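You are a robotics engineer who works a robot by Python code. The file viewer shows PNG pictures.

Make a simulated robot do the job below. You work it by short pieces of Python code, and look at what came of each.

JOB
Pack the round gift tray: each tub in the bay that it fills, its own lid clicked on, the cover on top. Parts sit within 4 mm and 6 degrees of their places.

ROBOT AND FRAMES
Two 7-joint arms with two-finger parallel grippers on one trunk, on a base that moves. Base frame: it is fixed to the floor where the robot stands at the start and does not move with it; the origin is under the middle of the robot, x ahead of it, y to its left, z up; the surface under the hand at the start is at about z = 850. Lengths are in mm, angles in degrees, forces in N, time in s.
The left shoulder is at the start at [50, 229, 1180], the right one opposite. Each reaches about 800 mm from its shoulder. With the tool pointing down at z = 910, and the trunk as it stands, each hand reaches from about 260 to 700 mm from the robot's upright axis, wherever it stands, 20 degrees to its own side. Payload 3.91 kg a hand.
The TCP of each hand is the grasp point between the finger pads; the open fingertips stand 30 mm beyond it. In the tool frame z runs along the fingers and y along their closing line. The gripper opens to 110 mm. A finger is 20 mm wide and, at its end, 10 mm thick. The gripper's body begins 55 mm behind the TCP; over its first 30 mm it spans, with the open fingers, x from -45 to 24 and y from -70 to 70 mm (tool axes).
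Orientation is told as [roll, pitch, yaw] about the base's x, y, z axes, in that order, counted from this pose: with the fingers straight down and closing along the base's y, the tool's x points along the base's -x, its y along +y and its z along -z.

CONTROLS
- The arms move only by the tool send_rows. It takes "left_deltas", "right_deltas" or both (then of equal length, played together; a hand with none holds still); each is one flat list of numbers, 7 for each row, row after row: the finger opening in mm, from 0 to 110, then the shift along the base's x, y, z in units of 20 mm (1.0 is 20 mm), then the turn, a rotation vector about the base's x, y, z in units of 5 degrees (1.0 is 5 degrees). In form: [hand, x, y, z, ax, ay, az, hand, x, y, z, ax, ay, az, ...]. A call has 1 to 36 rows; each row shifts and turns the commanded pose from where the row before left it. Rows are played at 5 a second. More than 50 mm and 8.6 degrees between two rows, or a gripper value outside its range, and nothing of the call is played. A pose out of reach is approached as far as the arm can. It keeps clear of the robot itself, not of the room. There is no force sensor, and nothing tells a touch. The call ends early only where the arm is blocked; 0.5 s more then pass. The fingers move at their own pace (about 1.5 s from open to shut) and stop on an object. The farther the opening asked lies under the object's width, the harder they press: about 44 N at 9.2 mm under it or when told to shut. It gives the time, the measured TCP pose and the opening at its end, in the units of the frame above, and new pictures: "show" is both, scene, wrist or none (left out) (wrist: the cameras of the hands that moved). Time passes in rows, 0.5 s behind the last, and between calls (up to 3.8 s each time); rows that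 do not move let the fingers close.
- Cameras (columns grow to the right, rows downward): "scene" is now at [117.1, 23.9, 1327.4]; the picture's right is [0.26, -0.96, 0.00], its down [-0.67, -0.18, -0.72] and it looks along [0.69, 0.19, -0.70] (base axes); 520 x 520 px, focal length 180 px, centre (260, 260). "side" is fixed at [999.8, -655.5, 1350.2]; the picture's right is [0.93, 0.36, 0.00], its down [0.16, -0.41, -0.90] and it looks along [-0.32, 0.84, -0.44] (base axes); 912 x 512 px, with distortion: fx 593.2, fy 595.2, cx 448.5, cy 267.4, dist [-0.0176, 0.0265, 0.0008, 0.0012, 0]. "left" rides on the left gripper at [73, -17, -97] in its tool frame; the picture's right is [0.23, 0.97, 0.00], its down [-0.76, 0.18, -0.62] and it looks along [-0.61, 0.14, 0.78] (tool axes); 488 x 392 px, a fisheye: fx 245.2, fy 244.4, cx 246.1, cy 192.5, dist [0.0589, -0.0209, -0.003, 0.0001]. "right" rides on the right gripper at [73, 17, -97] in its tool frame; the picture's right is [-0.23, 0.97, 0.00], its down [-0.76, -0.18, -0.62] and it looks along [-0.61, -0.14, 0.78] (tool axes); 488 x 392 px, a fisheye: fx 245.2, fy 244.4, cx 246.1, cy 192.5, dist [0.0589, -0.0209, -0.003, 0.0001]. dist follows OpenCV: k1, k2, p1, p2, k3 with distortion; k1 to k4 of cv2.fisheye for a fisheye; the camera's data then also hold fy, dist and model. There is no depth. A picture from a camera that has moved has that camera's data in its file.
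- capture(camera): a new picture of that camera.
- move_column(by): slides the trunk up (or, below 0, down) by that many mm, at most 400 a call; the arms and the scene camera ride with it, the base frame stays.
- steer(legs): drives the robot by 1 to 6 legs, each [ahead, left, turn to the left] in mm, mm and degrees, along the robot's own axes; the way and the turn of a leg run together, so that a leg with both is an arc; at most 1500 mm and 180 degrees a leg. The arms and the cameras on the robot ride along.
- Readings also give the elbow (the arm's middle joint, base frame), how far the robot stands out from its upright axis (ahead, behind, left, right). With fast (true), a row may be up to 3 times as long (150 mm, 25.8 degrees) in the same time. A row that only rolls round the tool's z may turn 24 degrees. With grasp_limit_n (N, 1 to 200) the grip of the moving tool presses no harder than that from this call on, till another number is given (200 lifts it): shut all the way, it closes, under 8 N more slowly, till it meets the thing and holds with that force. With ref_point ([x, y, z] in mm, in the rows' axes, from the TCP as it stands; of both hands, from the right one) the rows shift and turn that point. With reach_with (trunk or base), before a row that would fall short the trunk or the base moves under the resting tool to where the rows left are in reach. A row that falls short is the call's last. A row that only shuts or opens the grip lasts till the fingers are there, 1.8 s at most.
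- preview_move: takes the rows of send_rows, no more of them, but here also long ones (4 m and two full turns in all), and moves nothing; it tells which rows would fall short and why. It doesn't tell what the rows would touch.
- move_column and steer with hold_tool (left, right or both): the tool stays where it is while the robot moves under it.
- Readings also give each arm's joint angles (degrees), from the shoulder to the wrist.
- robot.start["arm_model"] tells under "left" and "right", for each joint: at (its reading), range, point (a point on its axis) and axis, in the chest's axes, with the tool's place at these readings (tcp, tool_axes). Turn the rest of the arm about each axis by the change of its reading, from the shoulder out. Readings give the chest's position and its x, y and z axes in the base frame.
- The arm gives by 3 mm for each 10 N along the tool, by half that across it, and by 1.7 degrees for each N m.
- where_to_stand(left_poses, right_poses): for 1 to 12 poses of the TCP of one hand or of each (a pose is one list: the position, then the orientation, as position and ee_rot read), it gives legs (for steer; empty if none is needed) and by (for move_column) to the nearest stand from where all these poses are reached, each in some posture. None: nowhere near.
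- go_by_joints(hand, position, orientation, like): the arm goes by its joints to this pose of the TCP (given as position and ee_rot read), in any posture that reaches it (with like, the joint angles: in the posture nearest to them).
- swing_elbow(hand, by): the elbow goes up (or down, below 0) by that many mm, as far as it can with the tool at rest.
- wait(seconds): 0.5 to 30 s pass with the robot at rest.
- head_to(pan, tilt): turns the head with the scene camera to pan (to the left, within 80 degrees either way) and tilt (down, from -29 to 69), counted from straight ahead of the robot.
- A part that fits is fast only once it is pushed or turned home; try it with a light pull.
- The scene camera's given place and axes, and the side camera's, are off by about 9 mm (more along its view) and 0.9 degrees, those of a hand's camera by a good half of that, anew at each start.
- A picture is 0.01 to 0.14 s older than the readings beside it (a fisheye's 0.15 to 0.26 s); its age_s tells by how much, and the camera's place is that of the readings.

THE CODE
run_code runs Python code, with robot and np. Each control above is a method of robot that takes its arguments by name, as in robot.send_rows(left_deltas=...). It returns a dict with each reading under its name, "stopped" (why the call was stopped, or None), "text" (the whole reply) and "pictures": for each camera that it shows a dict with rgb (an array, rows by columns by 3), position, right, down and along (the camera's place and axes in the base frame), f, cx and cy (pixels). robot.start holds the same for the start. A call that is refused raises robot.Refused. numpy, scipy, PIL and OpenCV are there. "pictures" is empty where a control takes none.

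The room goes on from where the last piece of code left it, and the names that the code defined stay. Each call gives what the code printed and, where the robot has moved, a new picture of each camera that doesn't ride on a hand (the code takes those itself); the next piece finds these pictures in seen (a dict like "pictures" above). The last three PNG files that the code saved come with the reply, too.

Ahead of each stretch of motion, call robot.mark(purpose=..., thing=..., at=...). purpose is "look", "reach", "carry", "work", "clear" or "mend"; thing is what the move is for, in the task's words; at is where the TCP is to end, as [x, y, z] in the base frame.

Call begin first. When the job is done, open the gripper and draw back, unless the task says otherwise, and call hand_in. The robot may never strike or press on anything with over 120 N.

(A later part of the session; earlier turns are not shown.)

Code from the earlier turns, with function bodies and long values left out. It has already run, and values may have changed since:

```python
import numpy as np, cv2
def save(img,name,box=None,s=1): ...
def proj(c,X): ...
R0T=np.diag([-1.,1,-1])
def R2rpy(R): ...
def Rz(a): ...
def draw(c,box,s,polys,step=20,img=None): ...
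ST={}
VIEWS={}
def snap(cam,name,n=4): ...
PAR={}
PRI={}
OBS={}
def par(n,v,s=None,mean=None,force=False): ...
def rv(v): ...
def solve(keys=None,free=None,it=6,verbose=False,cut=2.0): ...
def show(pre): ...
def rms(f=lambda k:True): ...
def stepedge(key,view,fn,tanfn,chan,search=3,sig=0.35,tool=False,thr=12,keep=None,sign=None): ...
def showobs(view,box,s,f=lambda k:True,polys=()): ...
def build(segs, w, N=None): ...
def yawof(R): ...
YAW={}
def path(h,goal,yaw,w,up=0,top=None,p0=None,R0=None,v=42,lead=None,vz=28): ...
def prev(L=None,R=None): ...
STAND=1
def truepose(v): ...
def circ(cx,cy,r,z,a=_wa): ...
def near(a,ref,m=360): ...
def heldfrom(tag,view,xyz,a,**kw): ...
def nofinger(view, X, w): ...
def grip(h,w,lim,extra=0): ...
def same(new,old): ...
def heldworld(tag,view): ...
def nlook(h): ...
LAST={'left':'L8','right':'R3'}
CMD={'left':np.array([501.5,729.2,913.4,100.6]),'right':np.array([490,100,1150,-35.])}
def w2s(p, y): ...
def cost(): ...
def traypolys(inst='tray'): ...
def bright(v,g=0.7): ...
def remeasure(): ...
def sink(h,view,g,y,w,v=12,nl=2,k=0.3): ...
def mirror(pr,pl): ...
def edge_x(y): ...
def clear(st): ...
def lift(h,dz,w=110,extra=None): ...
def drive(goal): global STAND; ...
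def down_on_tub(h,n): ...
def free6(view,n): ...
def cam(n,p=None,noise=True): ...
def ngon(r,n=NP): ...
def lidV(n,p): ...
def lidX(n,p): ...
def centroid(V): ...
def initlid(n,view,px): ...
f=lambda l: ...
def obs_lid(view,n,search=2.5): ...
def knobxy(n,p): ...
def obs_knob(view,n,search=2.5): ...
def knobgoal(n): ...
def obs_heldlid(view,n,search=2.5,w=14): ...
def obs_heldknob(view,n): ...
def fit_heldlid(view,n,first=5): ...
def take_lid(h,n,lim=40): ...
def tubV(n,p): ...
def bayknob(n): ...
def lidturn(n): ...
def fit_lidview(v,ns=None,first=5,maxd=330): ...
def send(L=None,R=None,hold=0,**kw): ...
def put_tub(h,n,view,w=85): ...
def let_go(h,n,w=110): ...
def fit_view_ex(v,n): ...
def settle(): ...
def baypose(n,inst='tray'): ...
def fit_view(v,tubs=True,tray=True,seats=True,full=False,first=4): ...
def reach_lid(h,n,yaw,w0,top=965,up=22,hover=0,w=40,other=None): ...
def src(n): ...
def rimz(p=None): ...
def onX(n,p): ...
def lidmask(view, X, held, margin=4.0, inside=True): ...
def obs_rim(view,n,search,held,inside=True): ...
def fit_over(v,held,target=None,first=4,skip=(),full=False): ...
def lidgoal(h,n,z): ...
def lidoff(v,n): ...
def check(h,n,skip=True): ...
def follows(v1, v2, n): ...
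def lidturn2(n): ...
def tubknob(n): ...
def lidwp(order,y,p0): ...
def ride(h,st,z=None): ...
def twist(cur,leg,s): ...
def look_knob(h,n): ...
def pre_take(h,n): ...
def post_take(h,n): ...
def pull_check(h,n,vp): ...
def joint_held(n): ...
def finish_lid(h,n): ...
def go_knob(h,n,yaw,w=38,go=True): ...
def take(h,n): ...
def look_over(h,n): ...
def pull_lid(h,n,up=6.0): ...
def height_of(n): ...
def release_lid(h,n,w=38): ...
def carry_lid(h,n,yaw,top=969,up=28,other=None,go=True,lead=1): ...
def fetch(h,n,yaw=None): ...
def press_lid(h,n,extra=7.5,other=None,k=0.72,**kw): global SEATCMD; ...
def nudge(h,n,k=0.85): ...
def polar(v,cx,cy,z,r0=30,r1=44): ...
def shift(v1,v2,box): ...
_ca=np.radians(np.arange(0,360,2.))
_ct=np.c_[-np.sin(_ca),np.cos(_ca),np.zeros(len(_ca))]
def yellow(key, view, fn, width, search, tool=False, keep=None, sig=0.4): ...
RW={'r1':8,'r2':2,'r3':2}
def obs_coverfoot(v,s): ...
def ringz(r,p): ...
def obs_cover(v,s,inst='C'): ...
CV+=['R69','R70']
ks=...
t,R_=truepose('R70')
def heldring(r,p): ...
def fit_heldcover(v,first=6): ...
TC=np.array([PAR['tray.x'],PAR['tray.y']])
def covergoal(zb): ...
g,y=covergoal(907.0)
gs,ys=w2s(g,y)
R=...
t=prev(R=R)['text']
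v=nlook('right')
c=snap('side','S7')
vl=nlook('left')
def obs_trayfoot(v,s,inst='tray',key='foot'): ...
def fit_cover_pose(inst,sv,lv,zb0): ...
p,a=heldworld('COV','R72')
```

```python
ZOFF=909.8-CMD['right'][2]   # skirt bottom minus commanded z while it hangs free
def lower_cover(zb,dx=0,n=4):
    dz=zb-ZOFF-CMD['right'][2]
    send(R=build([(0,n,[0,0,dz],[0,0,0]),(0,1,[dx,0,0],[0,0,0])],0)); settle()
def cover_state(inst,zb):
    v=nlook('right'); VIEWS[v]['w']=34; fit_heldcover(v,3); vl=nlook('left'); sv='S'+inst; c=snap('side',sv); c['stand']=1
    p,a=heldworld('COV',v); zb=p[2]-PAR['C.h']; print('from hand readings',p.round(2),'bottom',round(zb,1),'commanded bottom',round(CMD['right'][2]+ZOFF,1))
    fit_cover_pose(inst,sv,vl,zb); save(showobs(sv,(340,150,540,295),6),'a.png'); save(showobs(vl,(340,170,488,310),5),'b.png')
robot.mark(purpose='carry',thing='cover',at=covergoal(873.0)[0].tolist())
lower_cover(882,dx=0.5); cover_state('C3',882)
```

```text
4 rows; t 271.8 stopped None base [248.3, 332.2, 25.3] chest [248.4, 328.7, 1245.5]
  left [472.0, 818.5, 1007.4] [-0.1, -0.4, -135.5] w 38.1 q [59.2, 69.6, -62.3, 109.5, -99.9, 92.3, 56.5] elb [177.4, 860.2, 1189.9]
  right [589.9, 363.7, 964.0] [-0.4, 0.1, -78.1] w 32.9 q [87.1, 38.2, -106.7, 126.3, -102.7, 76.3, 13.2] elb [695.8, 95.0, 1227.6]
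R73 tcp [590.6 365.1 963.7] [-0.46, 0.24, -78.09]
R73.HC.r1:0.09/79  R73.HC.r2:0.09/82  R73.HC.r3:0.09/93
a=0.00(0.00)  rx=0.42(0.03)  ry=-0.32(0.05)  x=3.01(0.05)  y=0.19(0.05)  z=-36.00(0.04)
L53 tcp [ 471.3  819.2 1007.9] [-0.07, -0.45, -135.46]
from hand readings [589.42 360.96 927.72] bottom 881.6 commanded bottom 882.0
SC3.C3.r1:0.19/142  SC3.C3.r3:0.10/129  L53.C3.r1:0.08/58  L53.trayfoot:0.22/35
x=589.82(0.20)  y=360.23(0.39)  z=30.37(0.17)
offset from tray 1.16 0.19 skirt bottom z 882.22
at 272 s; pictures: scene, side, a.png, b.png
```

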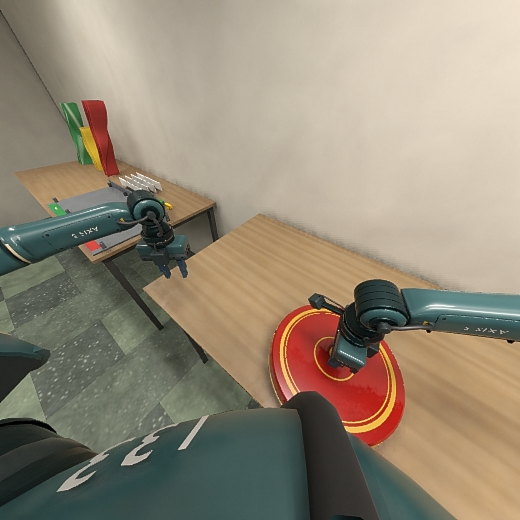

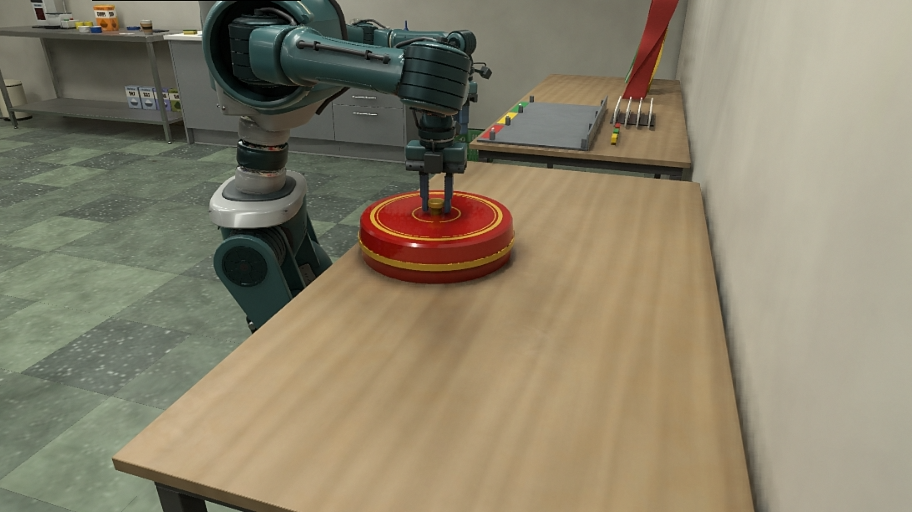

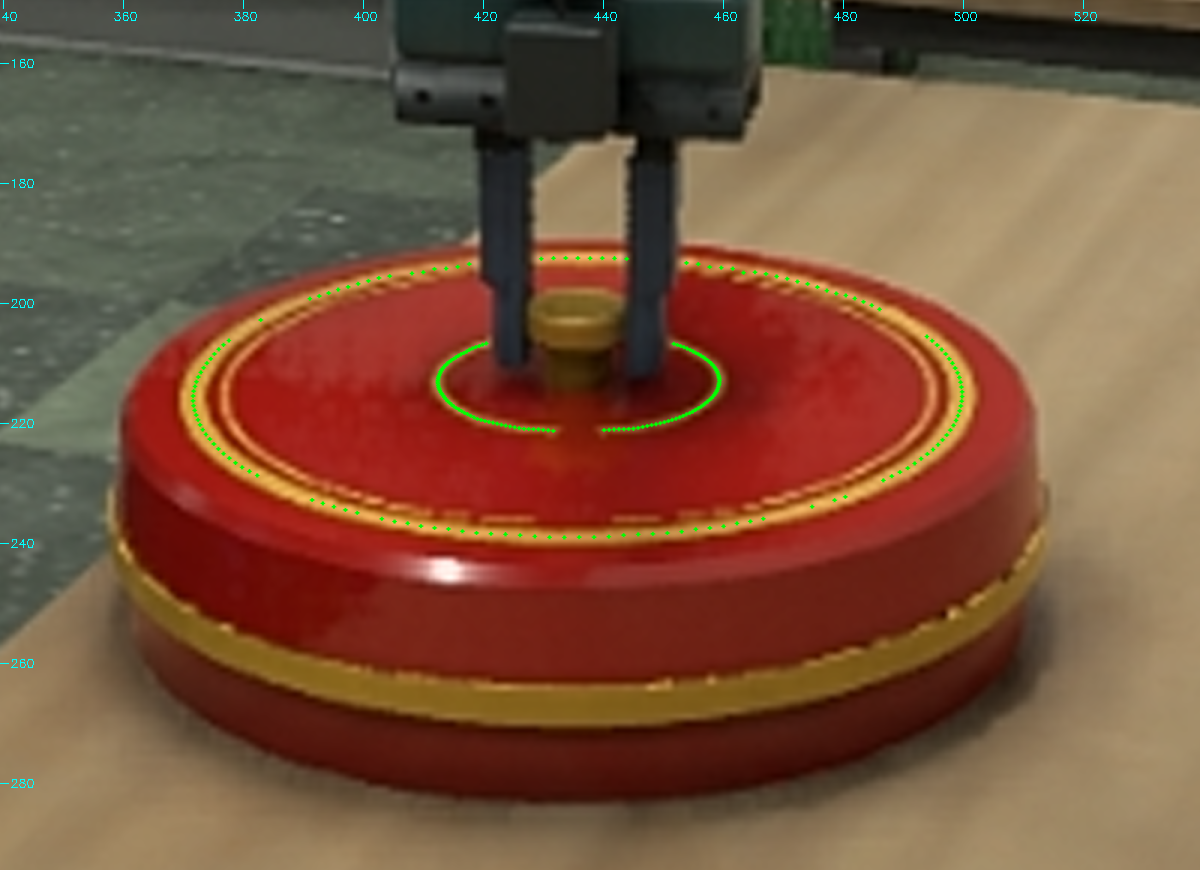

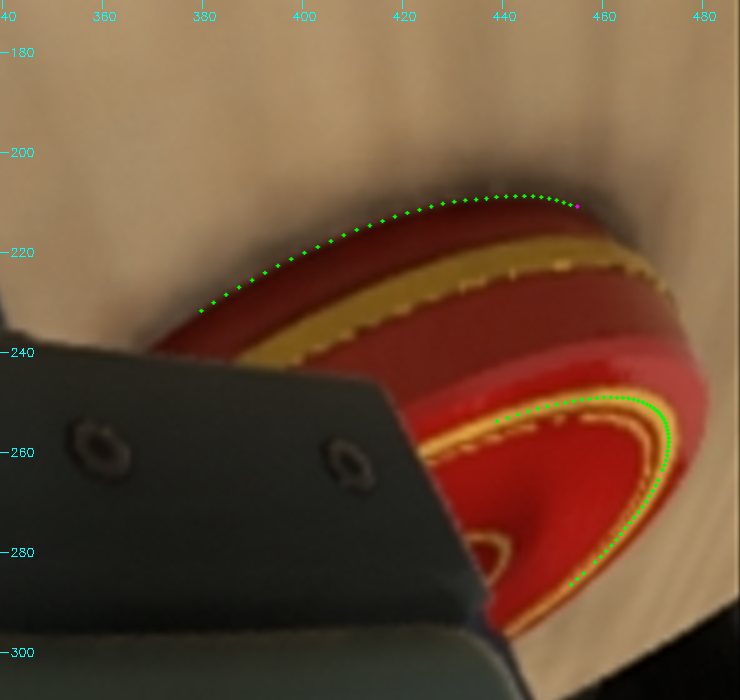

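```python
lower_cover(873,dx=-0.3,n=3); cover_state('C4',873)
```

```text
3 rows; t 273.1 stopped None base [248.3, 332.2, 25.3] chest [247.5, 329.3, 1248.8]
  left [471.9, 818.8, 1007.6] [0.1, -0.3, -135.5] w 38.1 q [58.9, 69.5, -62.5, 109.4, -100.2, 91.9, 56.4] elb [174.4, 863.4, 1193.8]
  right [589.6, 364.0, 963.9] [-0.4, 0.0, -78.1] w 32.9 q [87.1, 37.9, -107.4, 125.9, -103.0, 75.7, 13.2] elb [697.4, 94.5, 1232.6]
R74 tcp [590.3 365.4 963.6] [-0.39, 0.23, -78.11]
R74.HC.r1:0.09/79  R74.HC.r2:0.09/82  R74.HC.r3:0.09/94
a=0.00(0.00)  rx=0.37(0.03)  ry=-0.31(0.05)  x=3.00(0.05)  y=0.18(0.05)  z=-35.98(0.04)
L54 tcp [ 471.   819.3 1007.6] [-0.02, -0.39, -135.52]
from hand readings [589.15 361.27 927.63] bottom 881.5 commanded bottom 873.0
SC4.C4.r1:0.19/152  SC4.C4.r3:0.11/133  L54.C4.r1:0.09/54  L54.trayfoot:0.23/35
x=589.58(0.20)  y=360.57(0.39)  z=30.35(0.17)
offset from tray 0.92 0.53 skirt bottom z 882.2
at 274 s; pictures: scene, side, a.png, b.png
```

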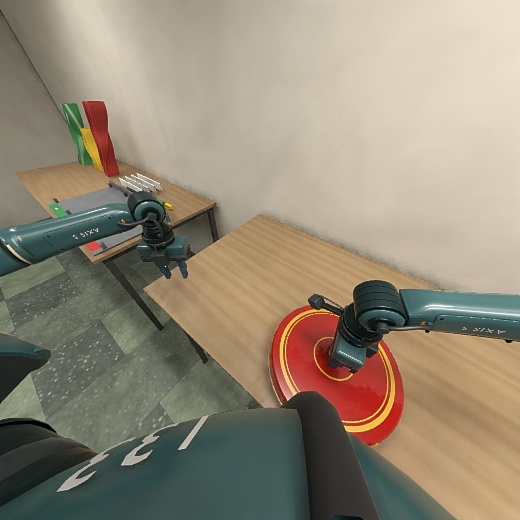

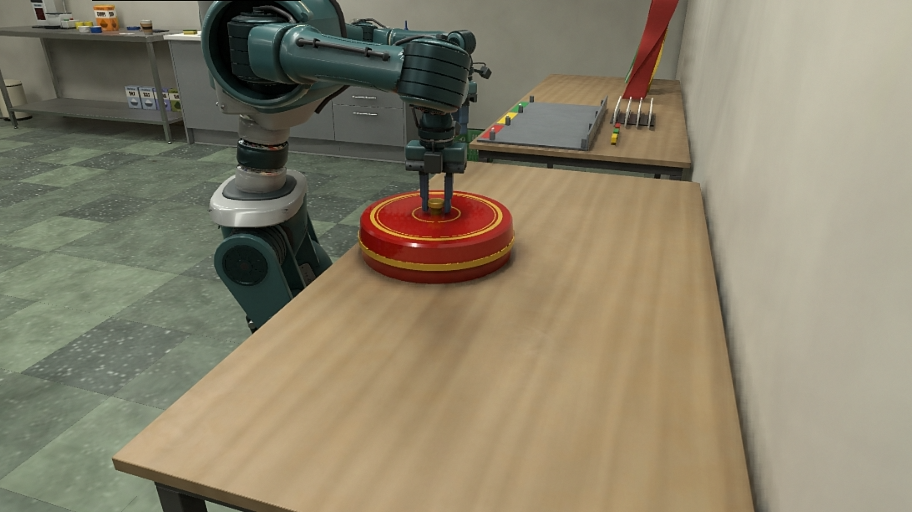

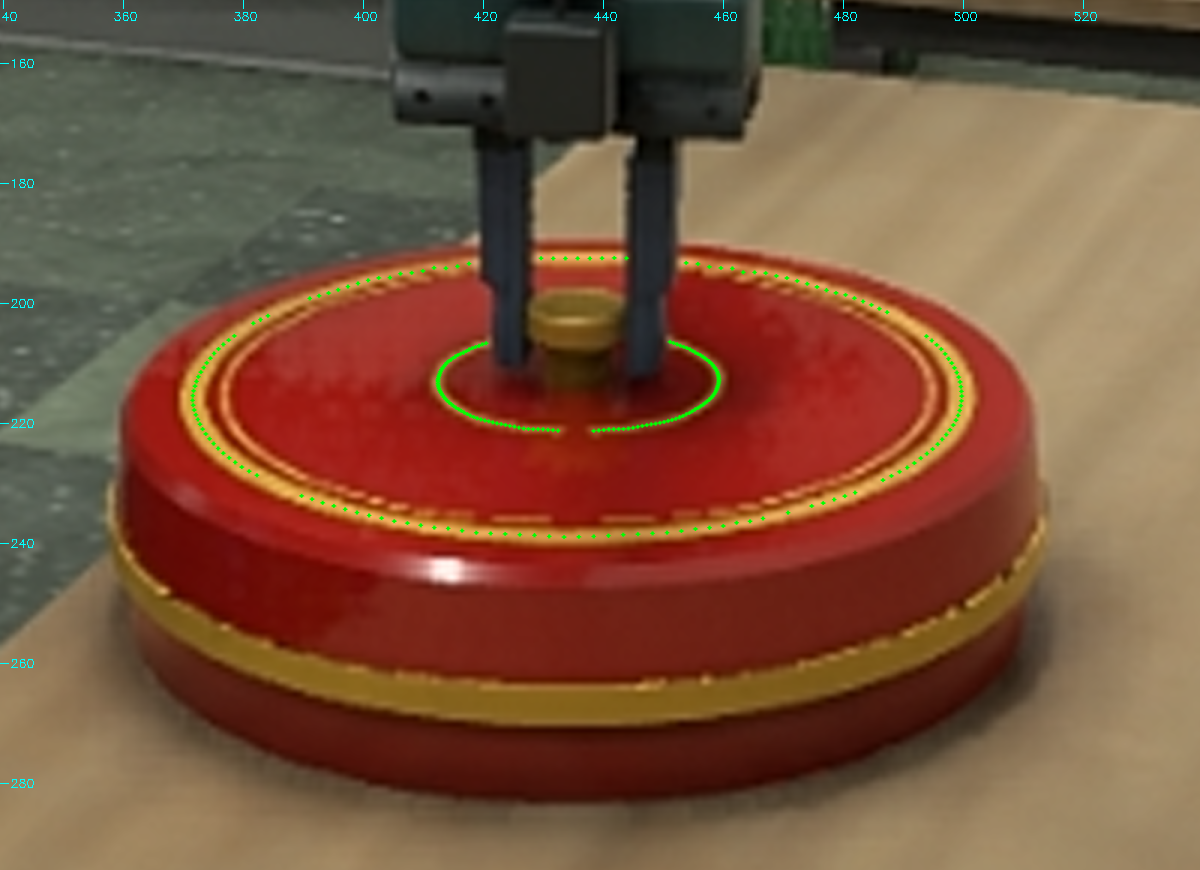

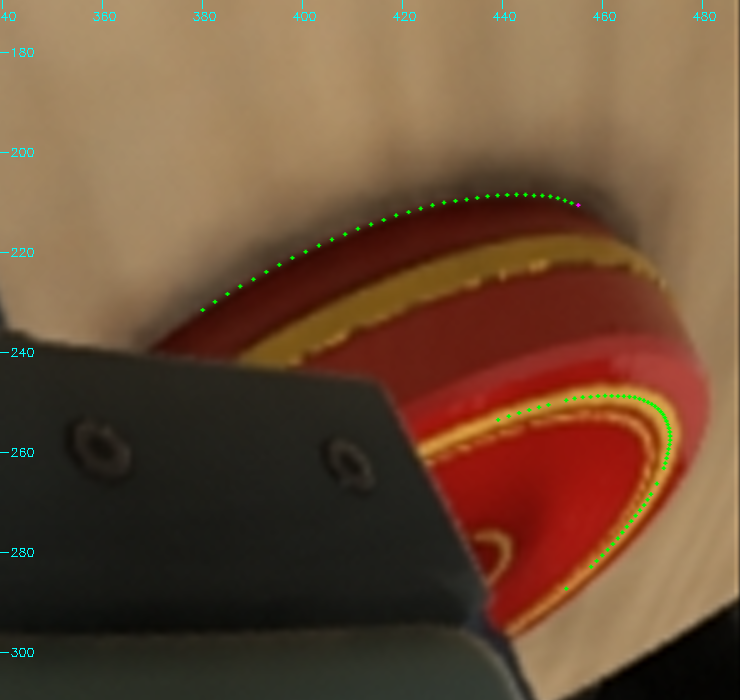

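```python
END=np.array([720,200,1035.])
R1=np.vstack([build([(0,2,[0,0,9.0],[0,0,0])],0),[[70,0,0,0,0,0,0.]]])
p0=CMD['right'][:3]+[0,0,9.0]
R2=path('right',END,CMD['right'][3],70,p0=p0,R0=CMD['right'][3],top=1035,up=40)
R=np.vstack([R1,R2]); print(np.c_[R[:,0],CMD['right'][:3]+np.cumsum(R[:,1:4],0)*20].round(0)); t=prev(R=R)['text']; print(t); assert 'every row' in t
robot.mark(purpose='clear',thing='cover',at=END.tolist()); send(R=R); settle()
vl=nlook('left'); c=snap('side','SC5'); c['stand']=1; fit_cover_pose('C5','SC5',vl,882)
for s in (3,2): obs_trayfoot('SC5',s,'tS'); solve(keys=['SC5.tSfoot'],free=lambda q:q.startswith('tS.'),cut=3)
show('tS.')
v=nlook('right'); save(draw(cam('SC5'),(340,150,540,295),6,[],step=20),'a.png'); save(draw(cam(v),(0,0,488,392),2,[],step=40),'b.png')
```

```text
[[   0.  590.  365.  959.]
 [   0.  590.  365.  963.]
 [  70.  590.  365.  963.]
 [  70.  590.  365.  974.]
 [  70.  590.  365.  999.]
 [  70.  590.  365. 1024.]
 [  70.  597.  355. 1035.]
 [  70.  618.  329. 1035.]
 [  70.  642.  298. 1035.]
 [  70.  667.  267. 1035.]
 [  70.  692.  235. 1035.]
 [  70.  712.  210. 1035.]
 [  70.  720.  200. 1035.]]
every row is in reach
13 rows; t 277.4 stopped None base [248.3, 332.2, 25.4] chest [248.4, 329.0, 1251.1]
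  left [471.9, 819.3, 1007.5] [0.0, -0.4, -135.5] w 38.1 q [58.7, 69.5, -62.5, 109.4, -100.3, 91.7, 56.4] elb [174.5, 861.1, 1193.4]
  right [719.4, 201.2, 1035.2] [-0.5, 0.4, -78.1] w 69.8 q [95.1, 74.3, -100.9, 121.0, -91.4, 84.2, -30.0] elb [611.0, -78.6, 1257.0]
L55 tcp [ 471.7  818.5 1007.4] [-0.08, -0.35, -135.6]
SC5.C5.r1:0.20/137  SC5.C5.r3:0.11/145  L55.C5.r1:0.09/60  L55.trayfoot:0.23/35
x=589.50(0.21)  y=360.78(0.40)  z=30.33(0.17)
offset from tray 0.85 0.73 skirt bottom z 882.18
x=589.95(0.35)  y=359.94(0.31)
R75 tcp [ 719.5  201.4 1035. ] [-0.22, 0.27, -78.15]
at 278 s; pictures: scene, side, a.png, b.png
```

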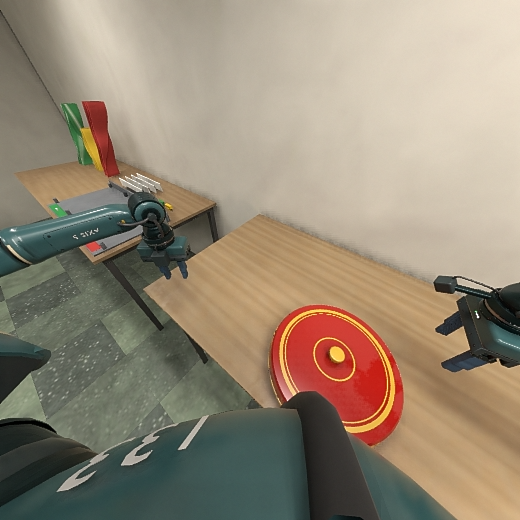

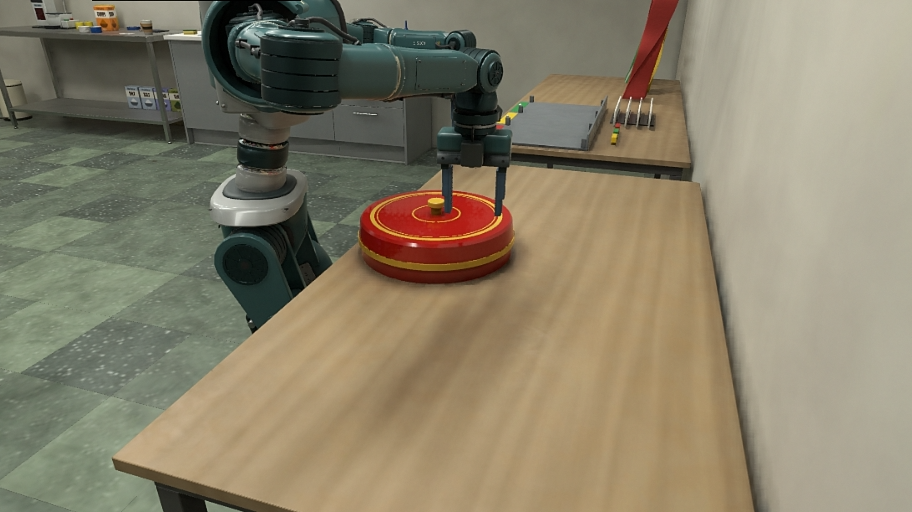

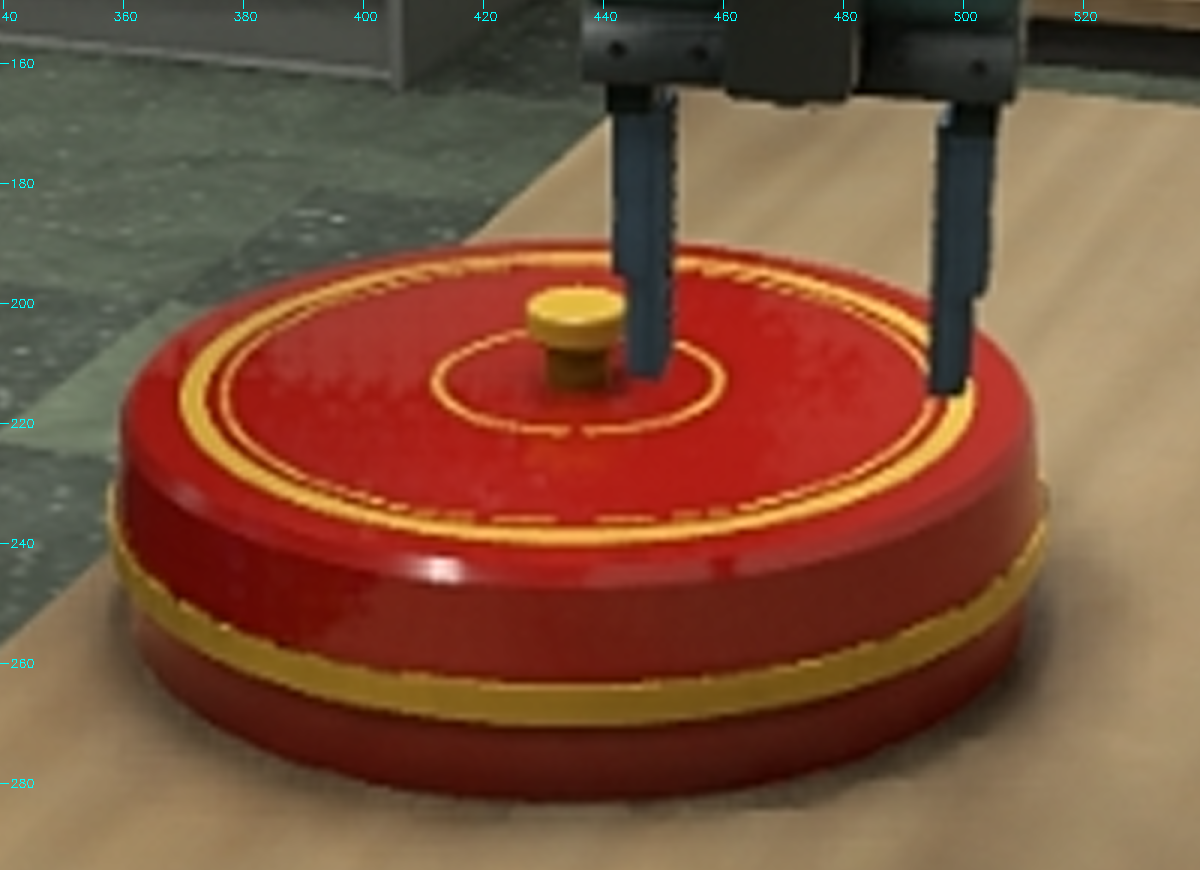

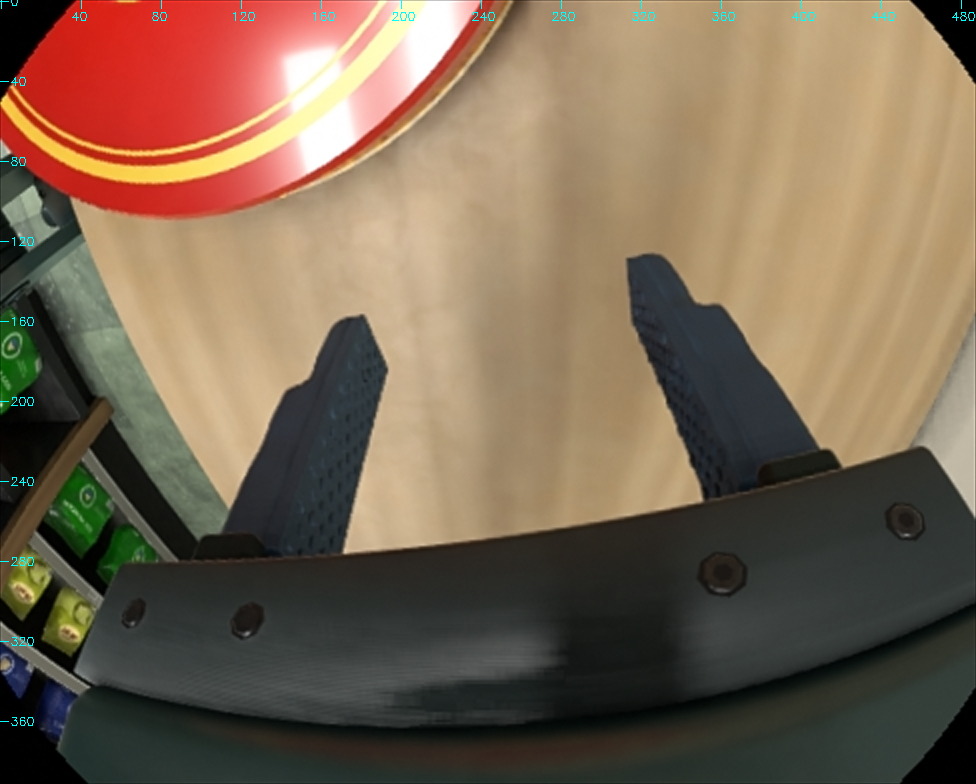

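Request:
hand_in()

```text
Handed in.
```

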